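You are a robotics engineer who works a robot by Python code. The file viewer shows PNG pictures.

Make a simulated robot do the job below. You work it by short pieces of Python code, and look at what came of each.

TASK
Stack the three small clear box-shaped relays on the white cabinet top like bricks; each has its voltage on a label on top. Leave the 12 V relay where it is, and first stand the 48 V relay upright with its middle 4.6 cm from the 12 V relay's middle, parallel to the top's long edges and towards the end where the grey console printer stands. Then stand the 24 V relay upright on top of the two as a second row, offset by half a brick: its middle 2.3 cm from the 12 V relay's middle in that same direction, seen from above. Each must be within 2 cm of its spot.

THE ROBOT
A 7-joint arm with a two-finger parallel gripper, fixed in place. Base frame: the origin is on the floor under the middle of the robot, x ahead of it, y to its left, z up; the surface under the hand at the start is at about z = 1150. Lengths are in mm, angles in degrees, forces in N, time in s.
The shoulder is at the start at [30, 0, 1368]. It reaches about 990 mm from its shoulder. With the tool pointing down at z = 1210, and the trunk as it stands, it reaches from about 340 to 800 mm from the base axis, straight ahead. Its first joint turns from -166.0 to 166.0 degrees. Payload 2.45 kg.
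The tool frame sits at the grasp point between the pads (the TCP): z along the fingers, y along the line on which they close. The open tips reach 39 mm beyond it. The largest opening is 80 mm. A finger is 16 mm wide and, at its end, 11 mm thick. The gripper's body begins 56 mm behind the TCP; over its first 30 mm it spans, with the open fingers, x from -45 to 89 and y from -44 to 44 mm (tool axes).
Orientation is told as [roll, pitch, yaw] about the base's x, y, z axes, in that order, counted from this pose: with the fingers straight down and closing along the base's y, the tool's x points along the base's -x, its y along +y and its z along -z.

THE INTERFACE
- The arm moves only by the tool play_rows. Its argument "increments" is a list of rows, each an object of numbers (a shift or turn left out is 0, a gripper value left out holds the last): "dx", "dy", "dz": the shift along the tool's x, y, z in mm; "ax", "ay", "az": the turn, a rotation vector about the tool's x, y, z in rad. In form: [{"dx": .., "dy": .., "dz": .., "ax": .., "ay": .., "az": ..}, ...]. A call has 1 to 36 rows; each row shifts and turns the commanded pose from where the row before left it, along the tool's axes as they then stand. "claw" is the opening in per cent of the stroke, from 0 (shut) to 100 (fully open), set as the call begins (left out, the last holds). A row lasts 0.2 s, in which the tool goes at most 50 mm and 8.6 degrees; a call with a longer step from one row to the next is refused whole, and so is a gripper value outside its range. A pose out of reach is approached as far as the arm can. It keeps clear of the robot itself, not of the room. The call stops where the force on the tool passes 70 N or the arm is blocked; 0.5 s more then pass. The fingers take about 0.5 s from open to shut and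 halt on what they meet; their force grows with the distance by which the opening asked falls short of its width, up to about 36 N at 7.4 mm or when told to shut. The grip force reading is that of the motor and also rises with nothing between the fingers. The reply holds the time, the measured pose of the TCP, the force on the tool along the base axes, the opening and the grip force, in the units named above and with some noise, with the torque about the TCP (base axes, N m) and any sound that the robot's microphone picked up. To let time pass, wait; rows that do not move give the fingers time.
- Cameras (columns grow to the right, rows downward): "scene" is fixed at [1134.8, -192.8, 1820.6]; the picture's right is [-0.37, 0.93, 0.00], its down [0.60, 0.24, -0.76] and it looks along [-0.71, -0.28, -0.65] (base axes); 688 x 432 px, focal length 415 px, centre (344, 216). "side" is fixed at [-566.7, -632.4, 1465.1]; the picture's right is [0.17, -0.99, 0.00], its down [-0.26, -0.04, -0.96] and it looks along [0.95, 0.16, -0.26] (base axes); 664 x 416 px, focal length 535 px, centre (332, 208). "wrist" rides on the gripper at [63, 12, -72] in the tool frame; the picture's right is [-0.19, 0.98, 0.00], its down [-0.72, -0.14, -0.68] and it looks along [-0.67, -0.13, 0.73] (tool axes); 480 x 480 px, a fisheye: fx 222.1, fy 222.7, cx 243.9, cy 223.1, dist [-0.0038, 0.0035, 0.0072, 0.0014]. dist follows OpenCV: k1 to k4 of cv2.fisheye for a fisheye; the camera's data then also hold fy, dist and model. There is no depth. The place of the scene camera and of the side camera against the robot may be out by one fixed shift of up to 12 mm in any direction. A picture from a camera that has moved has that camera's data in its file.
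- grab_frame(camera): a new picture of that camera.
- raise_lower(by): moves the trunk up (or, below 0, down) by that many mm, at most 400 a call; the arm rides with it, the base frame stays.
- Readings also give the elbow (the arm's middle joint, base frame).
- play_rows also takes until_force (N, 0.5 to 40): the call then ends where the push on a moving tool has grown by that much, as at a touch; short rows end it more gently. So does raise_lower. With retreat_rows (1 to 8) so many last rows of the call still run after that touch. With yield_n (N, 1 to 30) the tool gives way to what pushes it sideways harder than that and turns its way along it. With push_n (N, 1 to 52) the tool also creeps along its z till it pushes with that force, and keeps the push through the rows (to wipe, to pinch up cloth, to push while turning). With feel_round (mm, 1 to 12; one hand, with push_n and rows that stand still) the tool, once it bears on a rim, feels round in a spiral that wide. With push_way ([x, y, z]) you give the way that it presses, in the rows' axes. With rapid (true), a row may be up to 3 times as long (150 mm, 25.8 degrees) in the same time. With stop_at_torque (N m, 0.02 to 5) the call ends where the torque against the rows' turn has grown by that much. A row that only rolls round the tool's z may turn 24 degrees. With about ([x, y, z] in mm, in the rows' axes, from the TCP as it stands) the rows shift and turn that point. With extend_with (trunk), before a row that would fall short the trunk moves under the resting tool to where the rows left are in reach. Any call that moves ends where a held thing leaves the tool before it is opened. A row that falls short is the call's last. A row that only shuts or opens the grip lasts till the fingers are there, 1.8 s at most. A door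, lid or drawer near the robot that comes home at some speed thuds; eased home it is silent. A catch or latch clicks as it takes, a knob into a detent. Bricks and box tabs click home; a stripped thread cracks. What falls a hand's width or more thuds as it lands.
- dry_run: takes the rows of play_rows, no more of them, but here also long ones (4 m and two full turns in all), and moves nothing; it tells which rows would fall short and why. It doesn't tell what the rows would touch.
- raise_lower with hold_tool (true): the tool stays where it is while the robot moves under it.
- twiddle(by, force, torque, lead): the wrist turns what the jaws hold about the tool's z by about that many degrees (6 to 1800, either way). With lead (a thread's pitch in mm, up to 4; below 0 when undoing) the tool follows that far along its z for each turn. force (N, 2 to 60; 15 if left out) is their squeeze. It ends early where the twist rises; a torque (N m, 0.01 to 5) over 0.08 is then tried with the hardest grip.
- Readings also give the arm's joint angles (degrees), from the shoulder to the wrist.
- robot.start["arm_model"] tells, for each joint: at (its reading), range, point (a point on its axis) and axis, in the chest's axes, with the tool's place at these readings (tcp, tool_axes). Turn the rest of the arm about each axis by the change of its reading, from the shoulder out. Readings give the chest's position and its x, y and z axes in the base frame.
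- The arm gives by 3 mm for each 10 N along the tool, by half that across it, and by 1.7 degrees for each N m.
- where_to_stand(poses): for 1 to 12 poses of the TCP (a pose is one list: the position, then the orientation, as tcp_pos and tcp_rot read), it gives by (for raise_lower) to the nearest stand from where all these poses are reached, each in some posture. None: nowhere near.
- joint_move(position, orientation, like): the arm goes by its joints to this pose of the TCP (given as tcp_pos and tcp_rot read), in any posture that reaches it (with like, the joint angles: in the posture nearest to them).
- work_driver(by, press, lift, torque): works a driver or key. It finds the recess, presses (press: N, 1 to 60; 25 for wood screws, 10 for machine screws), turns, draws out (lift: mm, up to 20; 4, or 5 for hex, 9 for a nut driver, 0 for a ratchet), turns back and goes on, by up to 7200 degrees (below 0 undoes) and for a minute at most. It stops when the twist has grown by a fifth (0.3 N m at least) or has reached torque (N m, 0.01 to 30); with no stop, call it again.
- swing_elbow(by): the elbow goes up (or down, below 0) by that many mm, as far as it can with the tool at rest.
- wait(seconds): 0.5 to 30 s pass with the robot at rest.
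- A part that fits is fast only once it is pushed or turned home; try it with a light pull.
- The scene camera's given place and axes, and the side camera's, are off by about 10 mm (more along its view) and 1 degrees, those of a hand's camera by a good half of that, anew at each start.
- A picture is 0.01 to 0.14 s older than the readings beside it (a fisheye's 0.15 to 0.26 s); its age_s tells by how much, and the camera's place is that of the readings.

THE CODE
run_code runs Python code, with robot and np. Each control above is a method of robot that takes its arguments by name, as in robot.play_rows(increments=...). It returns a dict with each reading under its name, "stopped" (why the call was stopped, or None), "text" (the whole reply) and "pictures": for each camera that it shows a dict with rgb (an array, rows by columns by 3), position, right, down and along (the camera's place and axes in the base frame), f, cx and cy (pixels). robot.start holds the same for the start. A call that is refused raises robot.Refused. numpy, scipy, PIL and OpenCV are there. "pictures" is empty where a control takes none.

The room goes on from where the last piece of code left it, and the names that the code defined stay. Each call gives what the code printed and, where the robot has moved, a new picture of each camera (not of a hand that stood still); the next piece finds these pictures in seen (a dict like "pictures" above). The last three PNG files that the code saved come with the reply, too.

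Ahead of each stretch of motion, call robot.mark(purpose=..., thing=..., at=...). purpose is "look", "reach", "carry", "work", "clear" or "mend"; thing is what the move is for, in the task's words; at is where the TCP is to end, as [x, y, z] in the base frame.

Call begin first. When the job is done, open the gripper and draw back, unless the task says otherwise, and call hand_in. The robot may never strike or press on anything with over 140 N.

Request:
begin()

```text
The code runs in /workdir/runs/start0.
time: 0.0
tcp_pos: [441.4, -289.9, 1432.0]
tcp_rot: [0.2, 0.0, 0.0]
wrist_force: [0.4, 0.3, -0.3]
moment: [0.0, -0.02, -0.02]
grip_width: 80.2
gripper_force: 0.1
joint angles: [34.2, 15.0, -1.1, 98.5, 0.3, 66.4, -35.4]
elbow: [145.1, -79.7, 1748.3]
trunk travel left (down, up): [-397.0, 143.0]
chest position: [-0.1, -0.7, 1367.7]
chest axes: [[1.0, 0.0001, -0.0003], [-0.0001, 1.0, 0.0001], [0.0003, -0.0001, 1.0]]
at 0 s; pictures: scene, wrist, side
```

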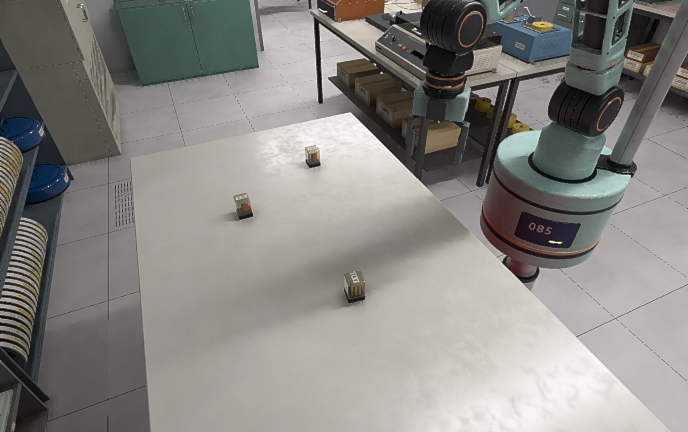

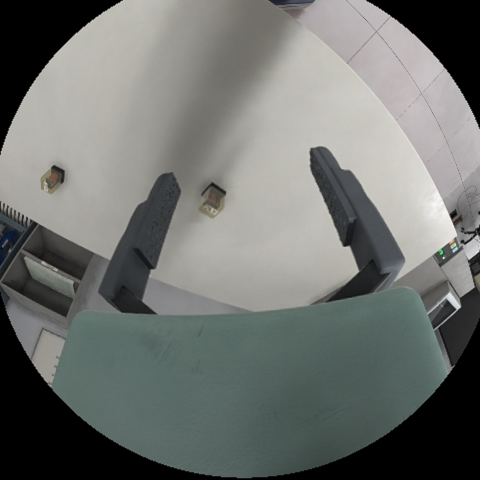

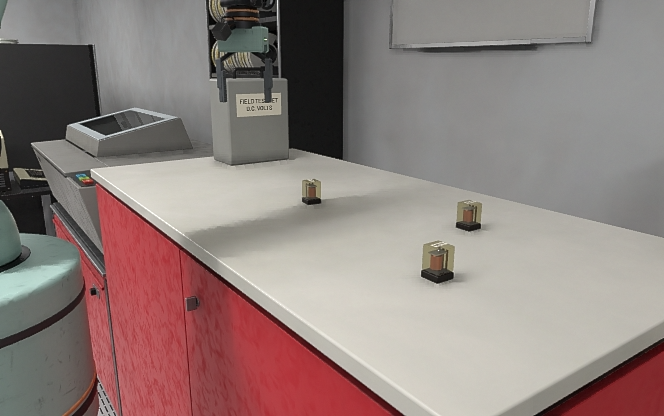

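```python
from PIL import Image
import cv2
S=robot.start
print(S.keys())
for k,p in S['pictures'].items():
    print(k,{a:b for a,b in p.items() if a!='rgb'})
print(S['arm_model'])
def crop(p,c,r,s=8):
    im=Image.fromarray(p['rgb'])
    return im.crop((c[0]-r,c[1]-r,c[0]+r,c[1]+r)).resize((2*r*s,2*r*s),Image.BICUBIC)
def mosaic(ims,name,ncol=3):
    w,h=ims[0].size
    n=len(ims); nr=(n+ncol-1)//ncol
    M=Image.new('RGB',(w*ncol,h*nr))
    for i,m in enumerate(ims): M.paste(m,((i%ncol)*w,(i//ncol)*h))
    M.save(name)
P=S['pictures']
mosaic([crop(P['scene'],c,24,10) for c in [(313,156),(243,206),(354,287)]]+[crop(P['side'],c,24,10) for c in [(437,262),(469,216),(311,192)]],'a.png')
```

```text
dict_keys(['stopped', 'text', 'time', 'tcp_pos', 'tcp_rot', 'wrist_force', 'moment', 'grip_width', 'gripper_force', 'joint angles', 'elbow', 'trunk travel left (down, up)', 'chest position', 'chest axes', 'pictures', 'arm_model'])
scene {'position': array([1134.8, -192.8, 1820.6]), 'right': array([-0.3731,  0.9278,  0.    ]), 'down': array([ 0.5992,  0.241 , -0.7635]), 'along': array([-0.7083, -0.2849, -0.6458]), 'f': 414.8, 'cx': 344.0, 'cy': 216.0, 'age_s': 0.09}
wrist {'position': array([ 377.9, -276.8, 1504.1]), 'right': array([ 0.1931,  0.9812, -0.0011]), 'down': array([ 0.7184, -0.1406,  0.6813]), 'along': array([ 0.6683, -0.1323, -0.732 ]), 'f': 222.1, 'cx': 243.9, 'cy': 223.1, 'fy': 222.7, 'dist': array([-0.0038,  0.0035,  0.0072,  0.0014]), 'model': 'fisheye', 'age_s': 0.217}
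side {'position': array([-566.7, -632.4, 1465.1]), 'right': array([ 0.1654, -0.9862,  0.    ]), 'down': array([-0.2591, -0.0435, -0.9649]), 'along': array([ 0.9516,  0.1596, -0.2627]), 'f': 534.7, 'cx': 332.0, 'cy': 208.0, 'age_s': 0.111}
{'at': [34.19, 15.04, -1.11, 98.54, 0.31, 66.42, -35.39], 'range': [[-164.0, 164.0], [-84.0, 118.0], [-147.0, 147.0], [2.0, 147.0], [-164.0, 164.0], [-115.0, 115.0], [-172.0, 172.0]], 'point': [[29.7, 0.1, -172.8], [29.6, 0.1, 0.3], [55.7, -17.7, 117.8], [147.7, -81.1, 381.8], [250.3, -153.7, 370.1], [440.5, -288.9, 268.4], [440.5, -288.9, 198.4]], 'axis': [[0.0003, -0.0001, -1.0], [0.562, 0.8271, 0.0001], [0.2144, -0.1458, 0.9658], [0.5774, 0.8164, -0.0049], [0.7473, -0.5309, -0.3997], [0.5792, 0.8152, 0.0], [0.0003, -0.0002, -1.0]], 'slides': [False, False, False, False, False, False, False], 'tcp': [440.6, -288.9, 64.7], 'tool_axes': [[-1.0, 0.0001, -0.0003], [0.0001, 1.0, -0.0002], [0.0003, -0.0002, -1.0]]}
at 0 s; pictures: a.png
```

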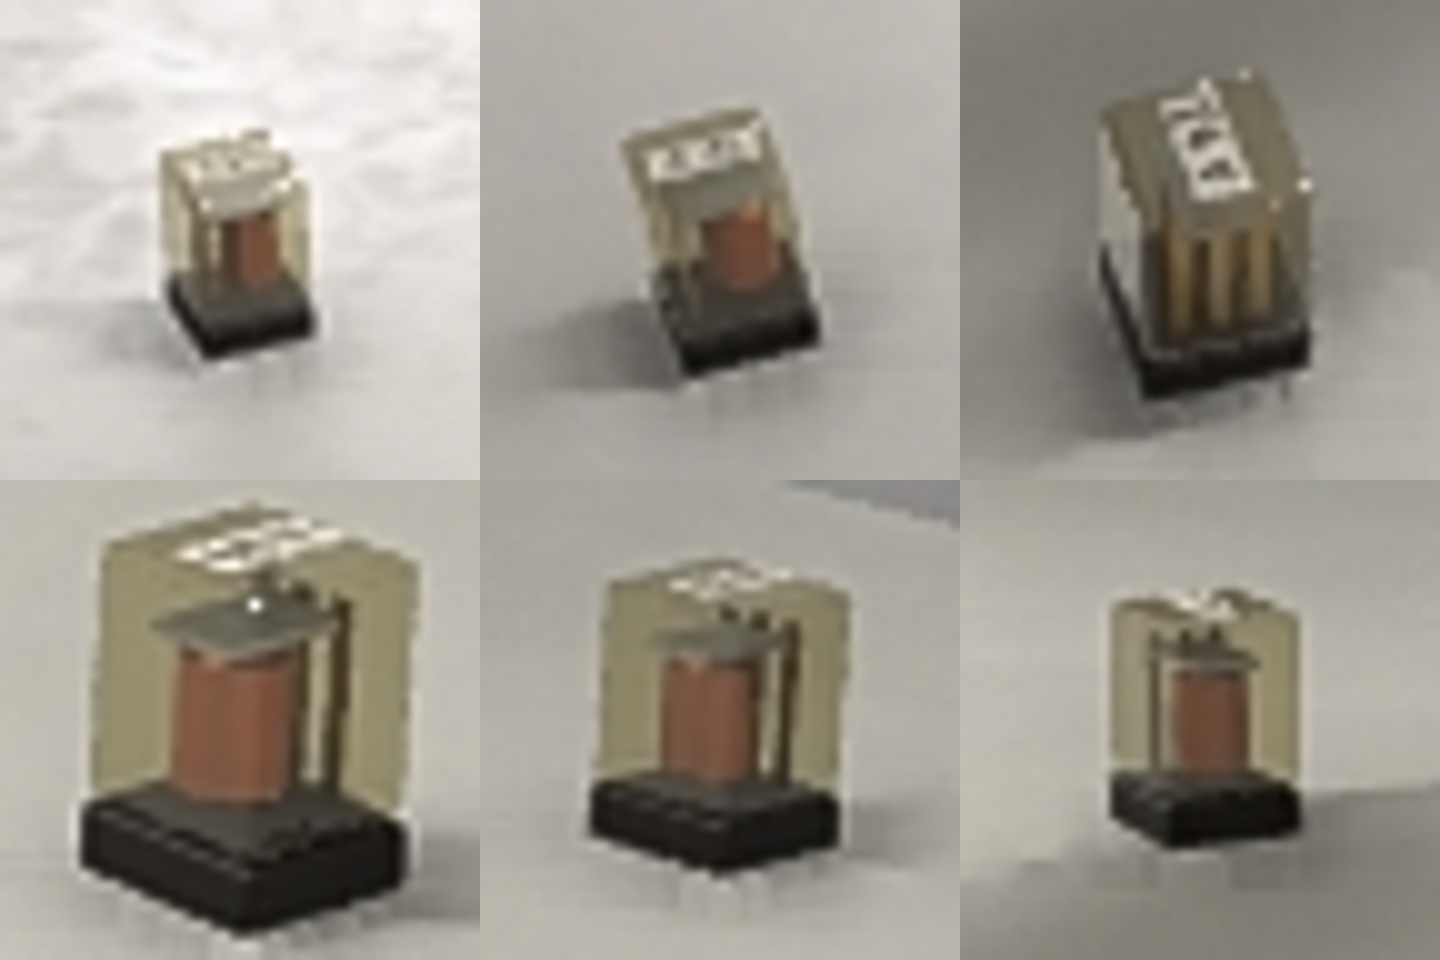

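```python
def avg(cam,n=12):
    fr=[robot.grab_frame(camera=cam)['pictures'][cam] for _ in range(n)]
    p=dict(fr[-1]); p['rgb']=np.mean([f['rgb'].astype(float) for f in fr],0).round().astype(np.uint8)
    return p
def ray(p,u,v):
    if p.get('model')=='fisheye':
        K=np.array([[p['f'],0,p['cx']],[0,p['fy'],p['cy']],[0,0,1]])
        x=(u-p['cx'])/p['f']; y=(v-p['cy'])/p['fy']; rd=np.hypot(x,y); th=rd; k=p['dist']
        for _ in range(20):
            th=rd/(1+k[0]*th**2+k[1]*th**4+k[2]*th**6+k[3]*th**8)
        d=np.array([np.sin(th)*x/rd,np.sin(th)*y/rd,np.cos(th)])
    else:
        d=np.array([(u-p['cx'])/p['f'],(v-p['cy'])/p['f'],1])
    d=d[0]*p['right']+d[1]*p['down']+d[2]*p['along']
    return np.array(p['position'],float),d/np.linalg.norm(d)
def proj(p,X):
    d=np.array(X,float)-p['position']; x,y,z=d@p['right'],d@p['down'],d@p['along']
    if p.get('model')=='fisheye':
        r=np.hypot(x,y); th=np.arctan2(r,z);k=p['dist']; rd=th*(1+k[0]*th**2+k[1]*th**4+k[2]*th**6+k[3]*th**8)
        return np.stack([p['cx']+p['f']*rd*x/r,p['cy']+p['fy']*rd*y/r],-1)
    return np.stack([p['cx']+p['f']*x/z,p['cy']+p['f']*y/z],-1)
def onz(p,u,v,z):
    o,d=ray(p,u,v); return o+d*(z-o[2])/d[2]
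def tri(rs):
    A=np.zeros((3,3));b=np.zeros(3)
    for o,d in rs:
        M=np.eye(3)-np.outer(d,d);A+=M;b+=M@o
    X=np.linalg.solve(A,b)
    return X,[np.linalg.norm(np.cross(X-o,d)) for o,d in rs]
A0={c:avg(c) for c in ['scene','side','wrist']}
np.set_printoptions(precision=1,suppress=True)
sc,sd,wr=A0['scene'],A0['side'],A0['wrist']
lab={'A':((312.2,148.3),(438.8,244.5)),'B':((241.5,197.2),(469.7,202)),'C':((354.5,277),(311.6,180.5))}
for k,(a,b) in lab.items(): print(k,tri([ray(sc,a[0]-.5,a[1]-.5),ray(sd,b[0]-.5,b[1]-.5)]))
for q in [(131,158),(351,113),(150,431),(672,431)]: print('sc',q,onz(sc,*q,1150))
for q in [(91,170),(410,415),(663,237),(290,149),(663,346),(540,415)]: print('sd',q,onz(sd,*q,1150))
mosaic([crop(sc,c,20,12) for c in [(313,156),(243,206),(354,287)]]+[crop(wr,c,20,12) for c in [(52,179),(212,200)]],'a.png')
Image.fromarray(sc['rgb']).resize((1376,864),Image.BICUBIC).save('b.png')
Image.fromarray(sd['rgb']).resize((1328,832),Image.BICUBIC).save('c.png')
```

```text
A (array([ 210.2, -664.3, 1202. ]), [np.float64(0.24826698066054542), np.float64(0.2482669806603516)])
B (array([ 480.6, -729.1, 1200.8]), [np.float64(1.1758735949751884), np.float64(1.175873594975081)])
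C (array([ 620.5, -381.4, 1201.9]), [np.float64(2.7842699348883717), np.float64(2.784269934888521)])
sc (131, 158) [  387.7 -1181.9  1150. ]
sc (351, 113) [-134.3 -676.5 1150. ]
sc (150, 431) [ 991.1 -575.2 1150. ]
sc (672, 431) [ 688.8  176.6 1150. ]
sd (91, 170) [ 886.8  353.2 1150. ]
sd (410, 415) [-133.1 -632.9 1150. ]
sd (663, 237) [  473.5 -1085.8  1150. ]
sd (290, 149) [1384.  -144.6 1150. ]
sd (663, 346) [  41.1 -917.  1150. ]
sd (540, 415) [-113.2 -751.7 1150. ]
at 0 s; pictures: a.png, b.png, c.png
```

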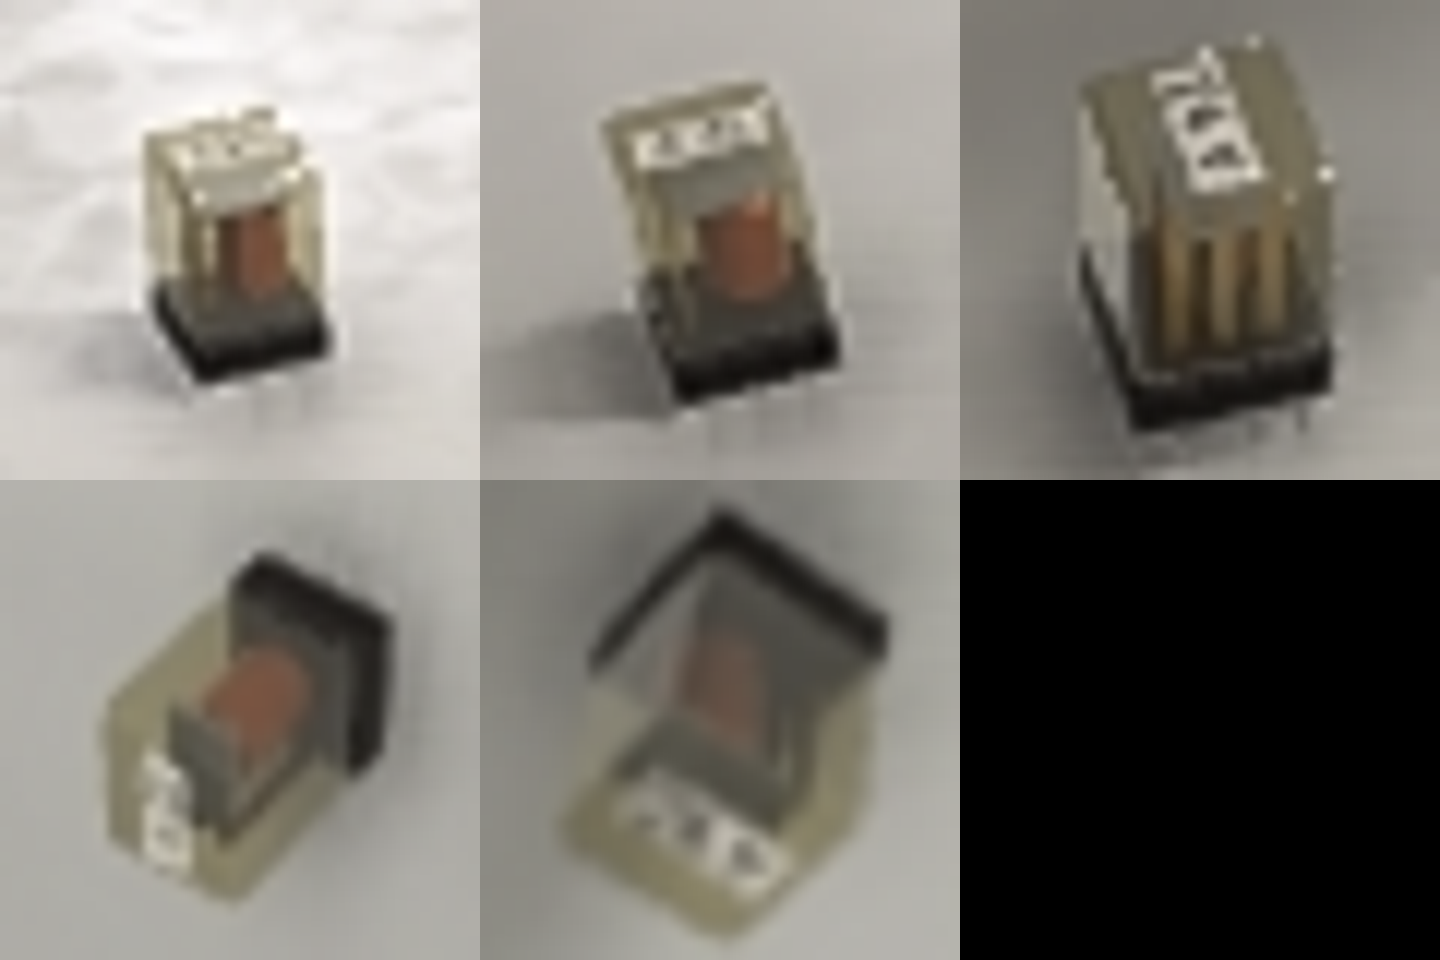

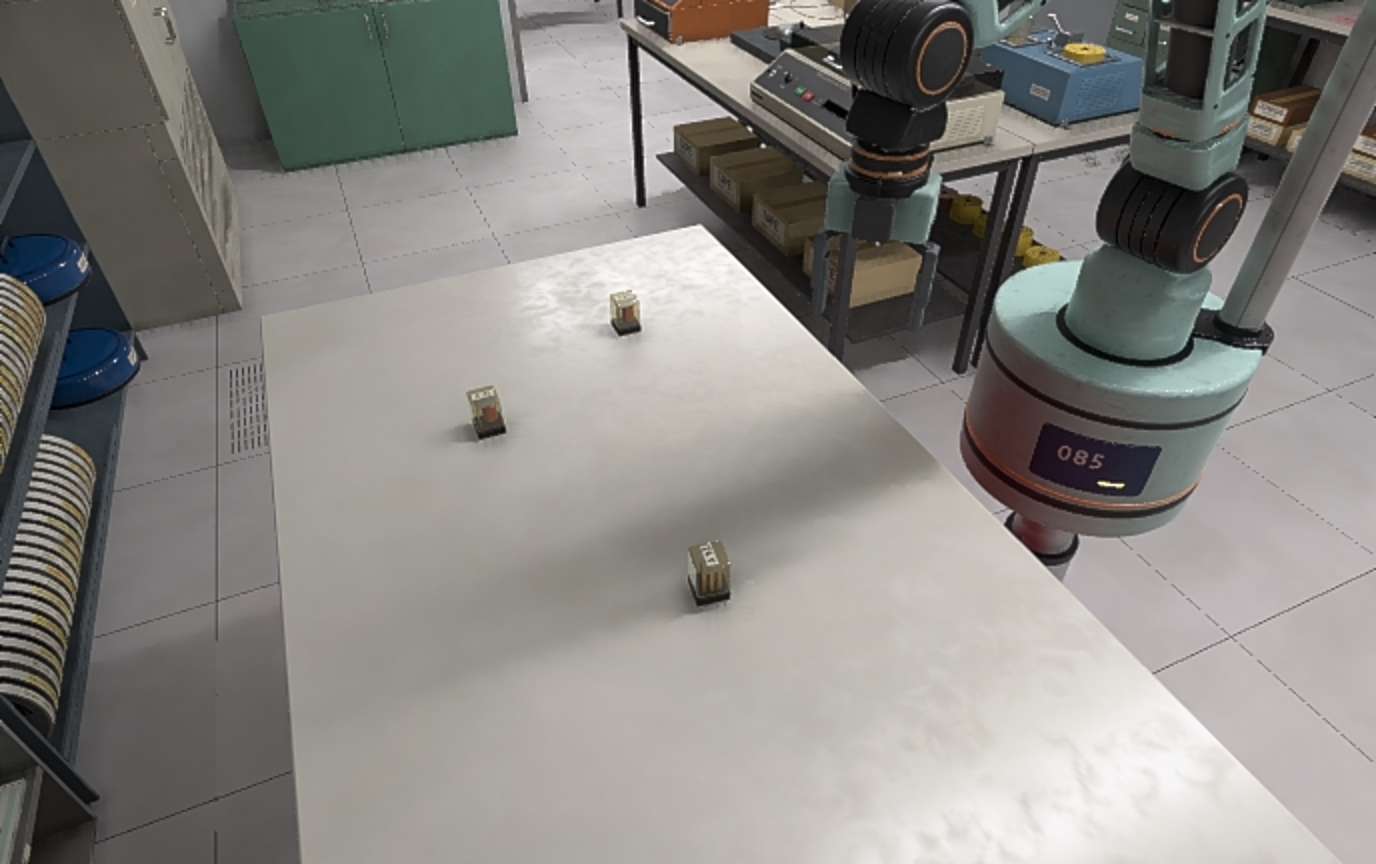

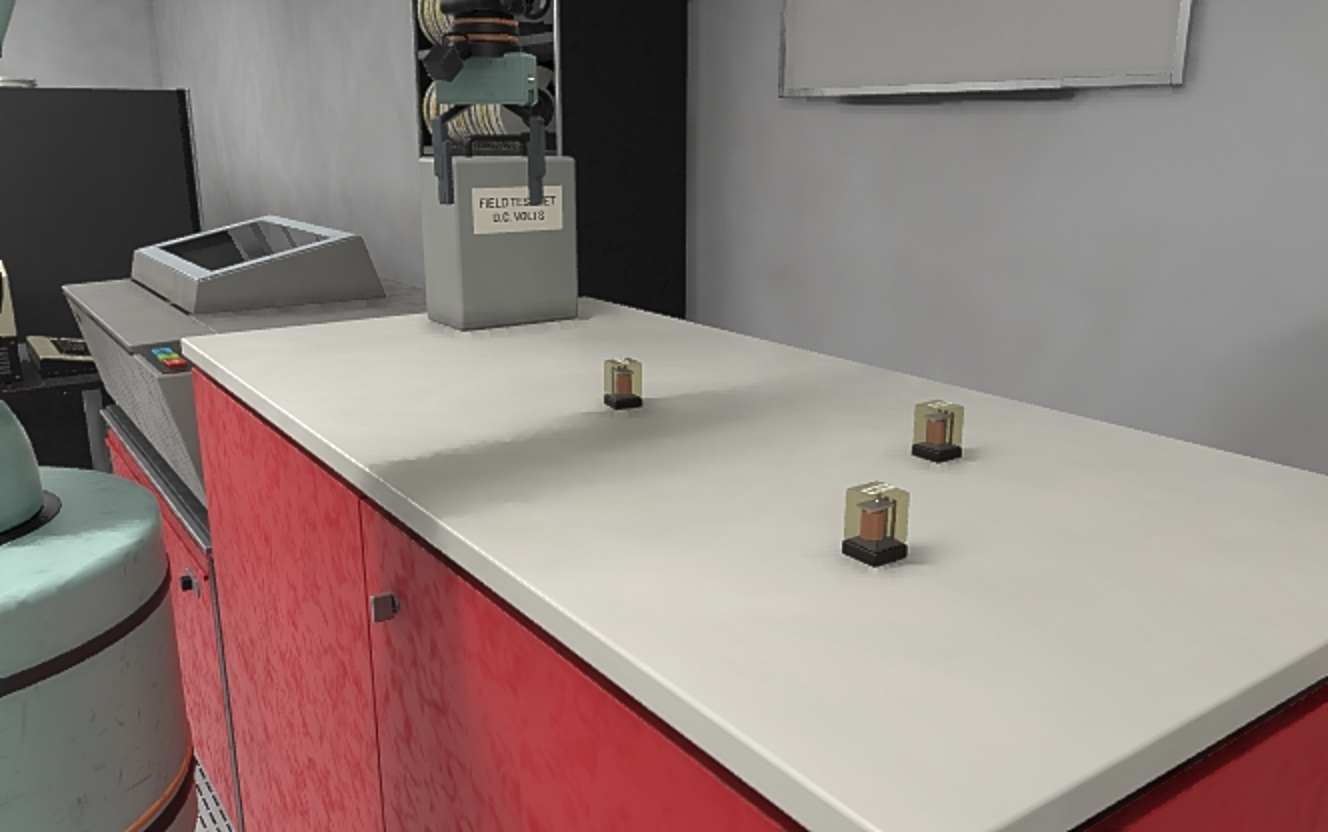

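```python
def rect(p,c,z,half=30,s=8,ang=45):
    a=np.radians(ang); ex=np.array([np.cos(a),np.sin(a),0]); ey=np.array([-np.sin(a),np.cos(a),0])
    g=(np.arange(int(2*half*s))+.5)/s-half
    U,V=np.meshgrid(g,-g)
    X=np.array([c[0],c[1],z])+U[...,None]*ex+V[...,None]*ey
    uv=proj(p,X).astype(np.float32)
    return Image.fromarray(cv2.remap(p['rgb'],uv[...,0],uv[...,1],cv2.INTER_CUBIC))
ims=[]
for k,ang in [('A',135),('B',135),('C',45)]:
    a=lab[k][0]; c=onz(sc,a[0]-.5,a[1]-.5,1202); print(k,c); ims.append(rect(sc,c,1202,ang=ang))
a=lab['A'][1]; c=onz(sd,a[0]-.5,a[1]-.5,1202); ims.append(rect(sd,c,1202,ang=135))
for q,ang in [((45.5,186),135),((210.3,209),45)]:
    c=onz(wr,*q,1202); print(c); ims.append(rect(wr,c,1202,ang=ang))
mosaic(ims,'a.png')
mosaic([m.rotate(180) for m in ims],'b.png')
```

```text
A [ 210.  -664.6 1202. ]
B [ 482.5 -726.5 1202. ]
C [ 620.2 -378.6 1202. ]
[ 465.8 -727.8 1202. ]
[ 608.9 -383.2 1202. ]
at 0 s; pictures: a.png, b.png
```

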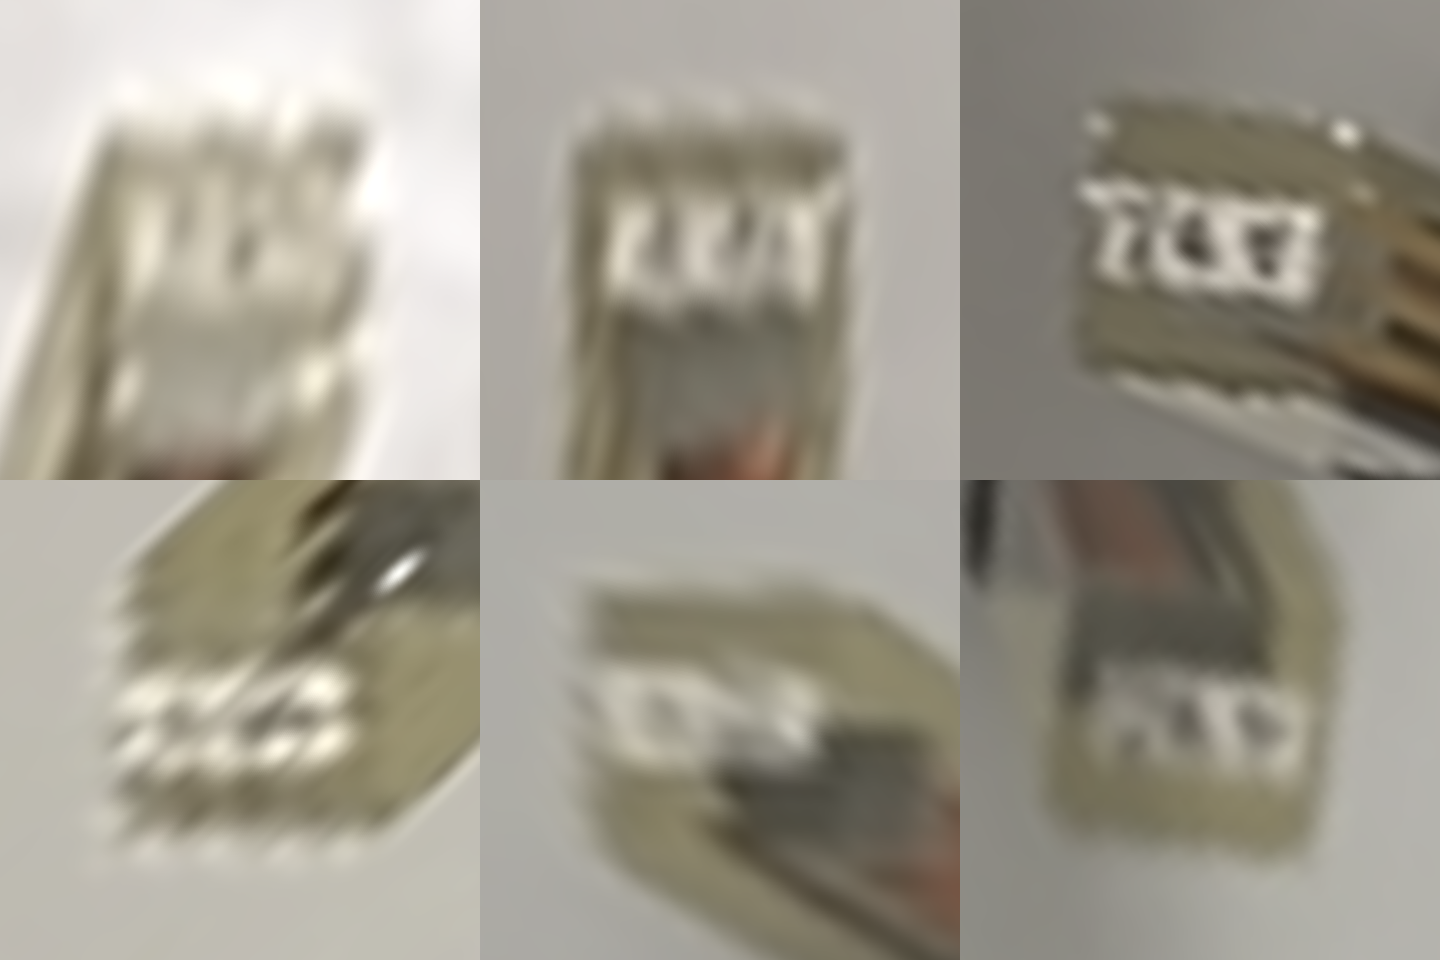

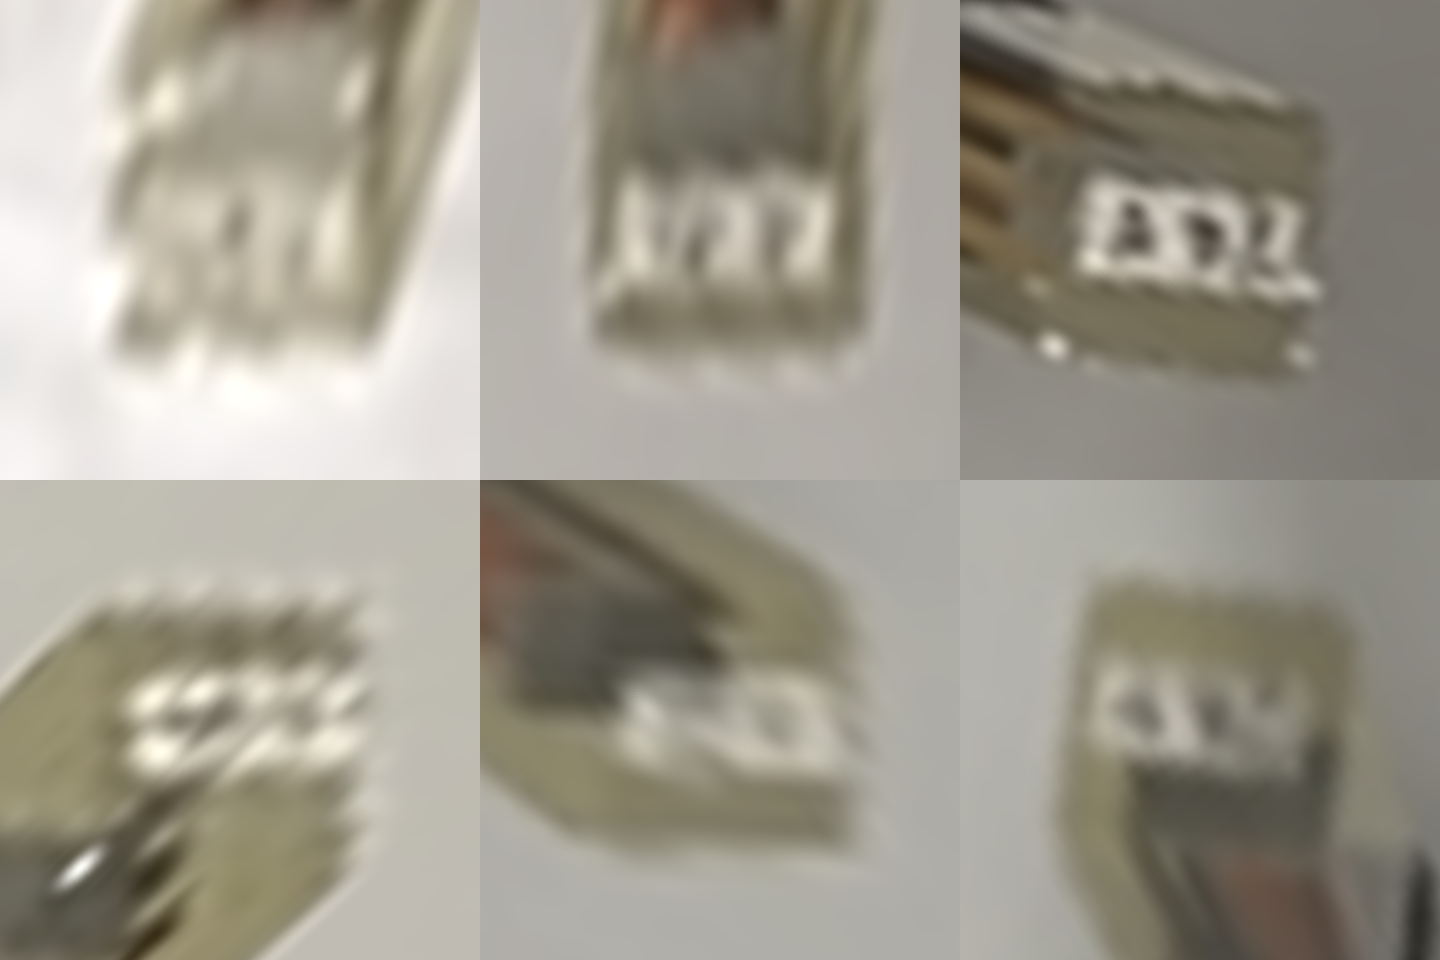

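```python
import glob,subprocess
print(glob.glob('/usr/share/fonts/**/*.ttf',recursive=True)[:20])
from scipy.spatial.transform import Rotation as Rot
R0=np.diag([-1.,1,-1])
def Rm(rpy): return Rot.from_euler('xyz',rpy,degrees=True).as_matrix()@R0
def rpy(R): return Rot.from_matrix(R@R0.T).as_euler('xyz',degrees=True)
print(Rm([0,-25,-45]).round(2).tolist())
for name,ps in [('A',[[200,-666,1200,0,0,-45]]),('B',[[470,-730,1200,0,0,-45]]),('B15',[[470,-730,1200,0,-15,-45]]),('B25',[[470,-730,1200,0,-25,-45]]),('B35',[[470,-730,1200,0,-35,-45]]),('C',[[610,-383,1200,0,0,-45]])]:
    try: print(name,robot.where_to_stand(poses=ps)['text'])
    except Exception as e: print(name,e)
def cropn(p,c,r,s=8):
    im=Image.fromarray(p['rgb'])
    return im.crop((c[0]-r,c[1]-r,c[0]+r,c[1]+r)).resize((2*r*s,2*r*s),Image.NEAREST)
mosaic([cropn(sc,c,10,24).rotate(a) for c,a in [((312,148),180),((241,197),180),((354,277),90)]]+[cropn(sd,(439,245),10,24)]+[cropn(wr,c,10,24).rotate(a) for c,a in [((46,186),90),((210,209),0)]],'a.png')
```

```text
[]
[[-0.64, 0.71, 0.3], [0.64, 0.71, -0.3], [-0.42, 0.0, -0.91]]
A by: 0.0
B by: None
B15 by: None
B25 by: None
B35 by: 0.0
C by: 0.0
at 0 s; pictures: scene, wrist, side, a.png
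```

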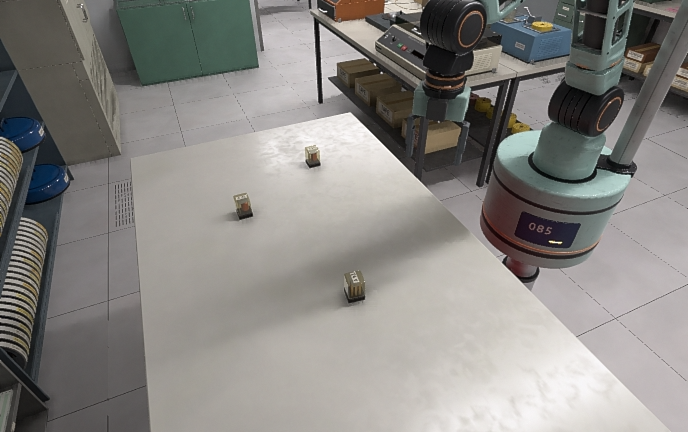

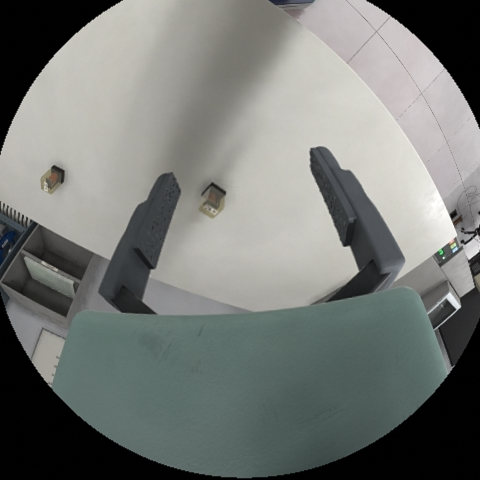

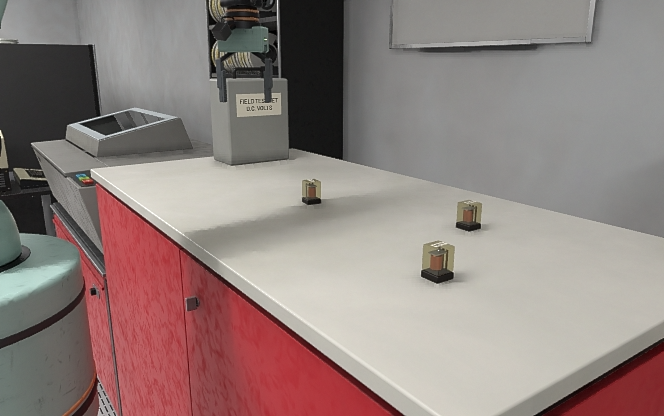

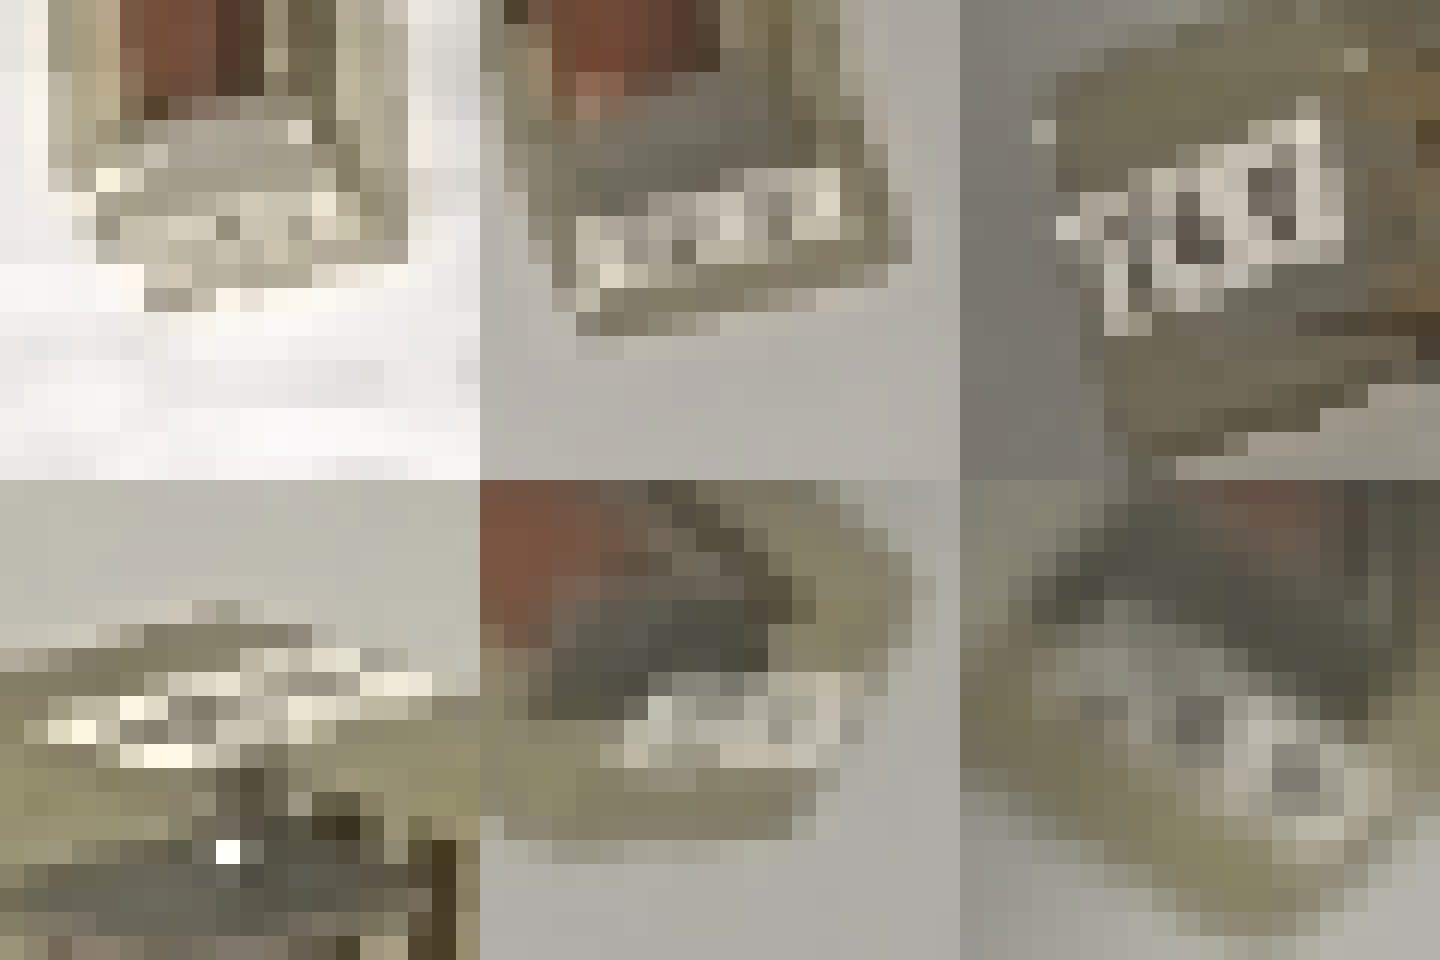

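```python
mosaic([crop(sd,(245,60),60,6),crop(sc,(440,115),60,6)],'a.png',2)
AM=S['arm_model']
def fk(q,chest=np.array([0,-0.7,1367.7])):
    R=np.eye(3);t=np.zeros(3);pts=[]
    for i in range(7):
        p=np.array(AM['point'][i]);a=np.array(AM['axis'][i]);a/=np.linalg.norm(a)
        pts.append(R@p+t+chest)
        Ri=Rot.from_rotvec(a*np.radians(q[i]-AM['at'][i])).as_matrix()
        t=R@(p-Ri@p)+t;R=R@Ri
    return R@np.array(AM['tcp'])+t+chest,R@np.array(AM['tool_axes']).T,pts
for j4 in [2,10,20,30,40,50]:
    q=list(AM['at']);q[3]=j4;_,_,pts=fk(q);print(j4,np.linalg.norm(pts[5]-pts[1]))
cmdP=np.array(S['tcp_pos'],float);cmdR=Rm(S['tcp_rot'])
def row(P0,Ra,P1,Rb):
    d=Ra.T@(np.array(P1,float)-P0);r=Rot.from_matrix(Ra.T@Rb).as_rotvec()
    return dict(dx=float(d[0]),dy=float(d[1]),dz=float(d[2]),ax=float(r[0]),ay=float(r[1]),az=float(r[2]))
def dry(ws):
    P,R=cmdP,cmdR;rows=[]
    for p,r in ws:
        rows.append(row(P,R,p,r));P,R=np.array(p,float),r
    return robot.dry_run(increments=rows)['text']
for t in [15,20,25,30]:
    R=Rm([0,-t,-45]);p=np.array([505,-694,1185])-30*R[:,2]
    print(t,p,dry([(p,R)]))
```

```text
2 781.314301911067
10 783.9834368230821
20 781.9573595618858
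30 773.9895405377241
40 760.1409153203155
50 740.5174243429312
15 [ 499.5 -688.5 1214. ] every row is in reach
20 [ 497.7 -686.7 1213.2] every row is in reach
25 [ 496.  -685.  1212.2] every row is in reach
30 [ 494.4 -683.4 1211. ] every row is in reach
at 0 s; pictures: scene, wrist, side, a.png
```

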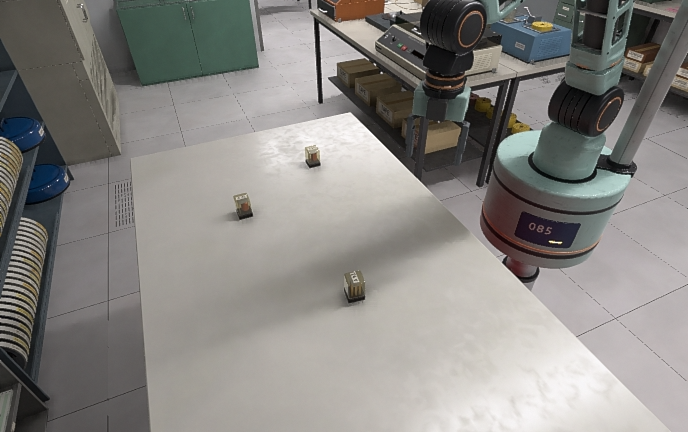

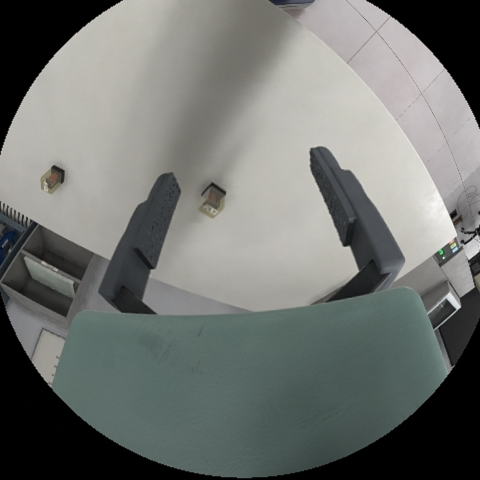

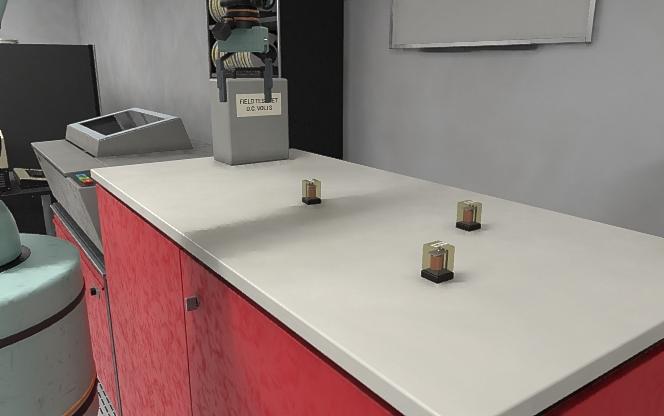

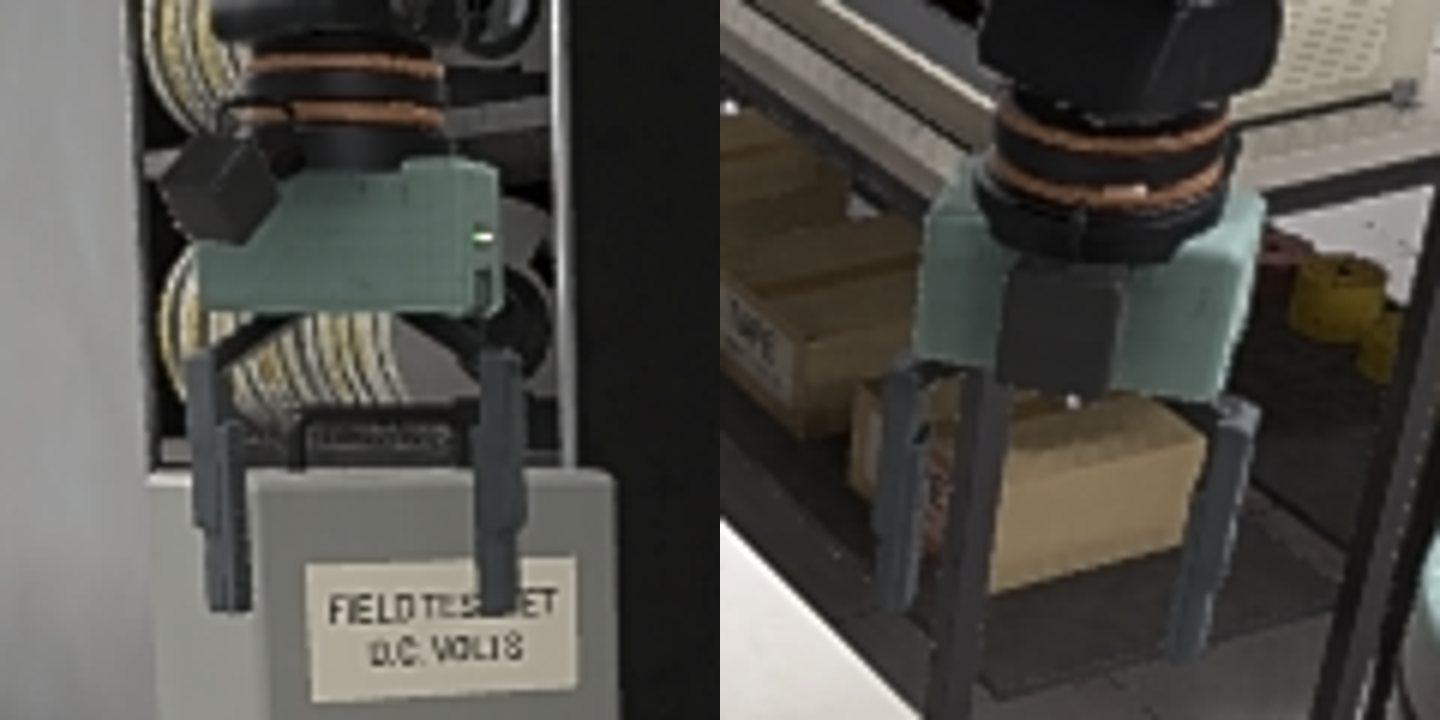

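```python
from scipy.interpolate import CubicSpline
from scipy.spatial.transform import Slerp
last=S
def show(r):
    print({k:r[k] for k in ['stopped','time','tcp_pos','tcp_rot','wrist_force','moment','grip_width','gripper_force','joint angles','elbow','chest position'] if k in r})
def mkrows(pts,R1,step=35,rstep=6,nmin=3):
    P=np.array([cmdP]+[np.array(p,float) for p in pts])
    # Bezier through control points
    from math import comb
    tt=np.linspace(0,1,400);n=len(P)-1
    C=sum(comb(n,i)*((1-tt)**(n-i)*tt**i)[:,None]*P[i] for i in range(n+1))
    L=np.r_[0,np.cumsum(np.linalg.norm(np.diff(C,axis=0),axis=1))]
    ang=np.degrees(Rot.from_matrix(cmdR.T@R1).magnitude())
    N=min(36,max(nmin,int(np.ceil(1.5*max(L[-1]/step,ang/rstep)))))
    s=np.linspace(0,1,N+1)[1:];s=3*s**2-2*s**3
    sl=Slerp([0,1],Rot.from_matrix([cmdR,R1]))
    rows=[];p0,r0=cmdP,cmdR;path=[]
    for x in s:
        p=np.array([np.interp(x*L[-1],L,C[:,k]) for k in range(3)]);r=sl(min(1,x)).as_matrix()
        rows.append(row(p0,r0,p,r));p0,r0=p,r;path.append(p)
    return rows,np.array(path)
def go(pts,R1=None,step=35,rstep=6,nmin=3,**kw):
    global cmdP,cmdR,last
    if R1 is None:R1=cmdR
    rows,path=mkrows(pts,R1,step,rstep,nmin)
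    d=robot.dry_run(increments=rows)['text']
    if 'every row is in reach' not in d:
        print('NOT MOVED',d);return None
    r=robot.play_rows(increments=rows,**kw);last=r;show(r)
    if r['stopped']:
        print(r['text']);cmdP=np.array(r['tcp_pos'],float);cmdR=Rm(r['tcp_rot'])
    else: cmdP=np.array(pts[-1],float);cmdR=R1
    return r
Rg=Rm([0,-25,-45])
pre=np.array([200,-666,1185])-115*Rg[:,2]
robot.mark(purpose='reach',thing='48 V relay',at=pre.round().tolist())
r=go([[270,-540,1400],pre],Rg,step=42,claw=72)
print(cmdP)
```

```text
{'stopped': None, 'time': 3.9, 'tcp_pos': [166.8, -631.4, 1289.3], 'tcp_rot': [-0.4, -25.2, -44.6], 'wrist_force': [-0.5, 0.6, -0.2], 'moment': [0.02, -0.03, 0.03], 'grip_width': 58.1, 'gripper_force': 0.1, 'joint angles': [77.0, 34.2, -7.5, 95.4, 35.0, 34.8, -64.1], 'elbow': [83.7, -253.0, 1682.1], 'chest position': [-0.2, -0.7, 1367.7]}
[ 165.6 -631.6 1289.2]
at 4 s; pictures: scene, wrist, side
```

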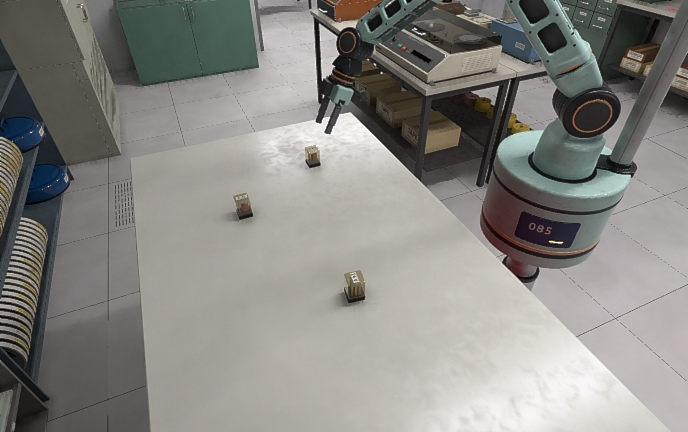

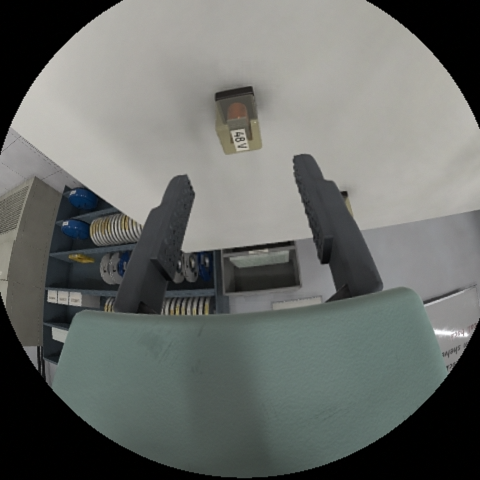

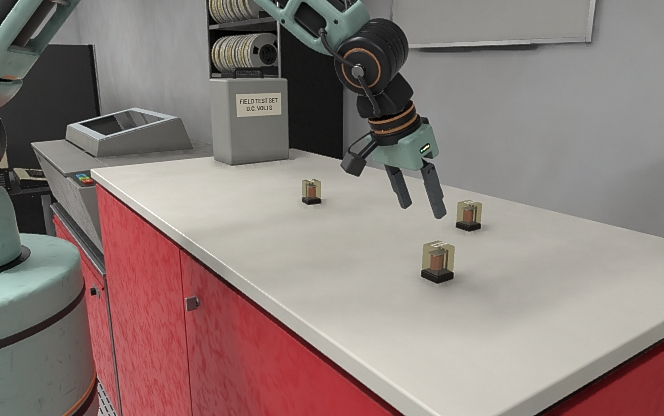

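```python
A1={c:avg(c,8) for c in ['scene','side','wrist']}
L1=robot.grab_frame(camera='wrist');print(L1['text'])
print({a:b for a,b in A1['wrist'].items() if a!='rgb'})
from PIL import ImageDraw
def zoom(p,x0,y0,x1,y1,s,pts=None,lines=None,gamma=1,tick=10):
    a=p['rgb'][y0:y1,x0:x1]
    if gamma!=1:a=(255*(a/255.)**gamma).astype(np.uint8)
    im=Image.fromarray(a).resize(((x1-x0)*s,(y1-y0)*s),Image.BICUBIC);d=ImageDraw.Draw(im)
    f=lambda q:((q[0]-x0+.5)*s,(q[1]-y0+.5)*s)
    for x in range(-(-x0//tick)*tick,x1,tick):
        X=f((x,0))[0];d.line([(X,0),(X,8)],fill=(0,0,255));d.text((X+2,8),str(x),fill=(0,0,255))
    for y in range(-(-y0//tick)*tick,y1,tick):
        Y=f((0,y))[1];d.line([(0,Y),(8,Y)],fill=(0,0,255));d.text((10,Y-4),str(y),fill=(0,0,255))
    for q in (pts if pts is not None else []):
        X,Y=f(q);d.ellipse([X-2,Y-2,X+2,Y+2],fill=(255,0,0))
    for a_,b_ in (lines if lines is not None else []):d.line([f(a_),f(b_)],fill=(0,255,0))
    return im
zoom(A1['wrist'],190,70,290,170,10,gamma=.8).save('a.png')
zoom(A1['side'],380,150,500,300,8,gamma=.8).save('b.png')
zoom(A1['scene'],290,80,370,180,10,gamma=.8).save('c.png')
```

```text
taken
{'position': array([ 113.1, -561.2, 1327.7]), 'right': array([0.8, 0.6, 0.1]), 'down': array([ 0.2, -0.3,  0.9]), 'along': array([ 0.6, -0.7, -0.4]), 'f': 222.1, 'cx': 243.9, 'cy': 223.1, 'fy': 222.7, 'dist': array([-0.,  0.,  0.,  0.]), 'model': 'fisheye', 'age_s': 0.23}
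at 4 s; pictures: a.png, b.png, c.png
```

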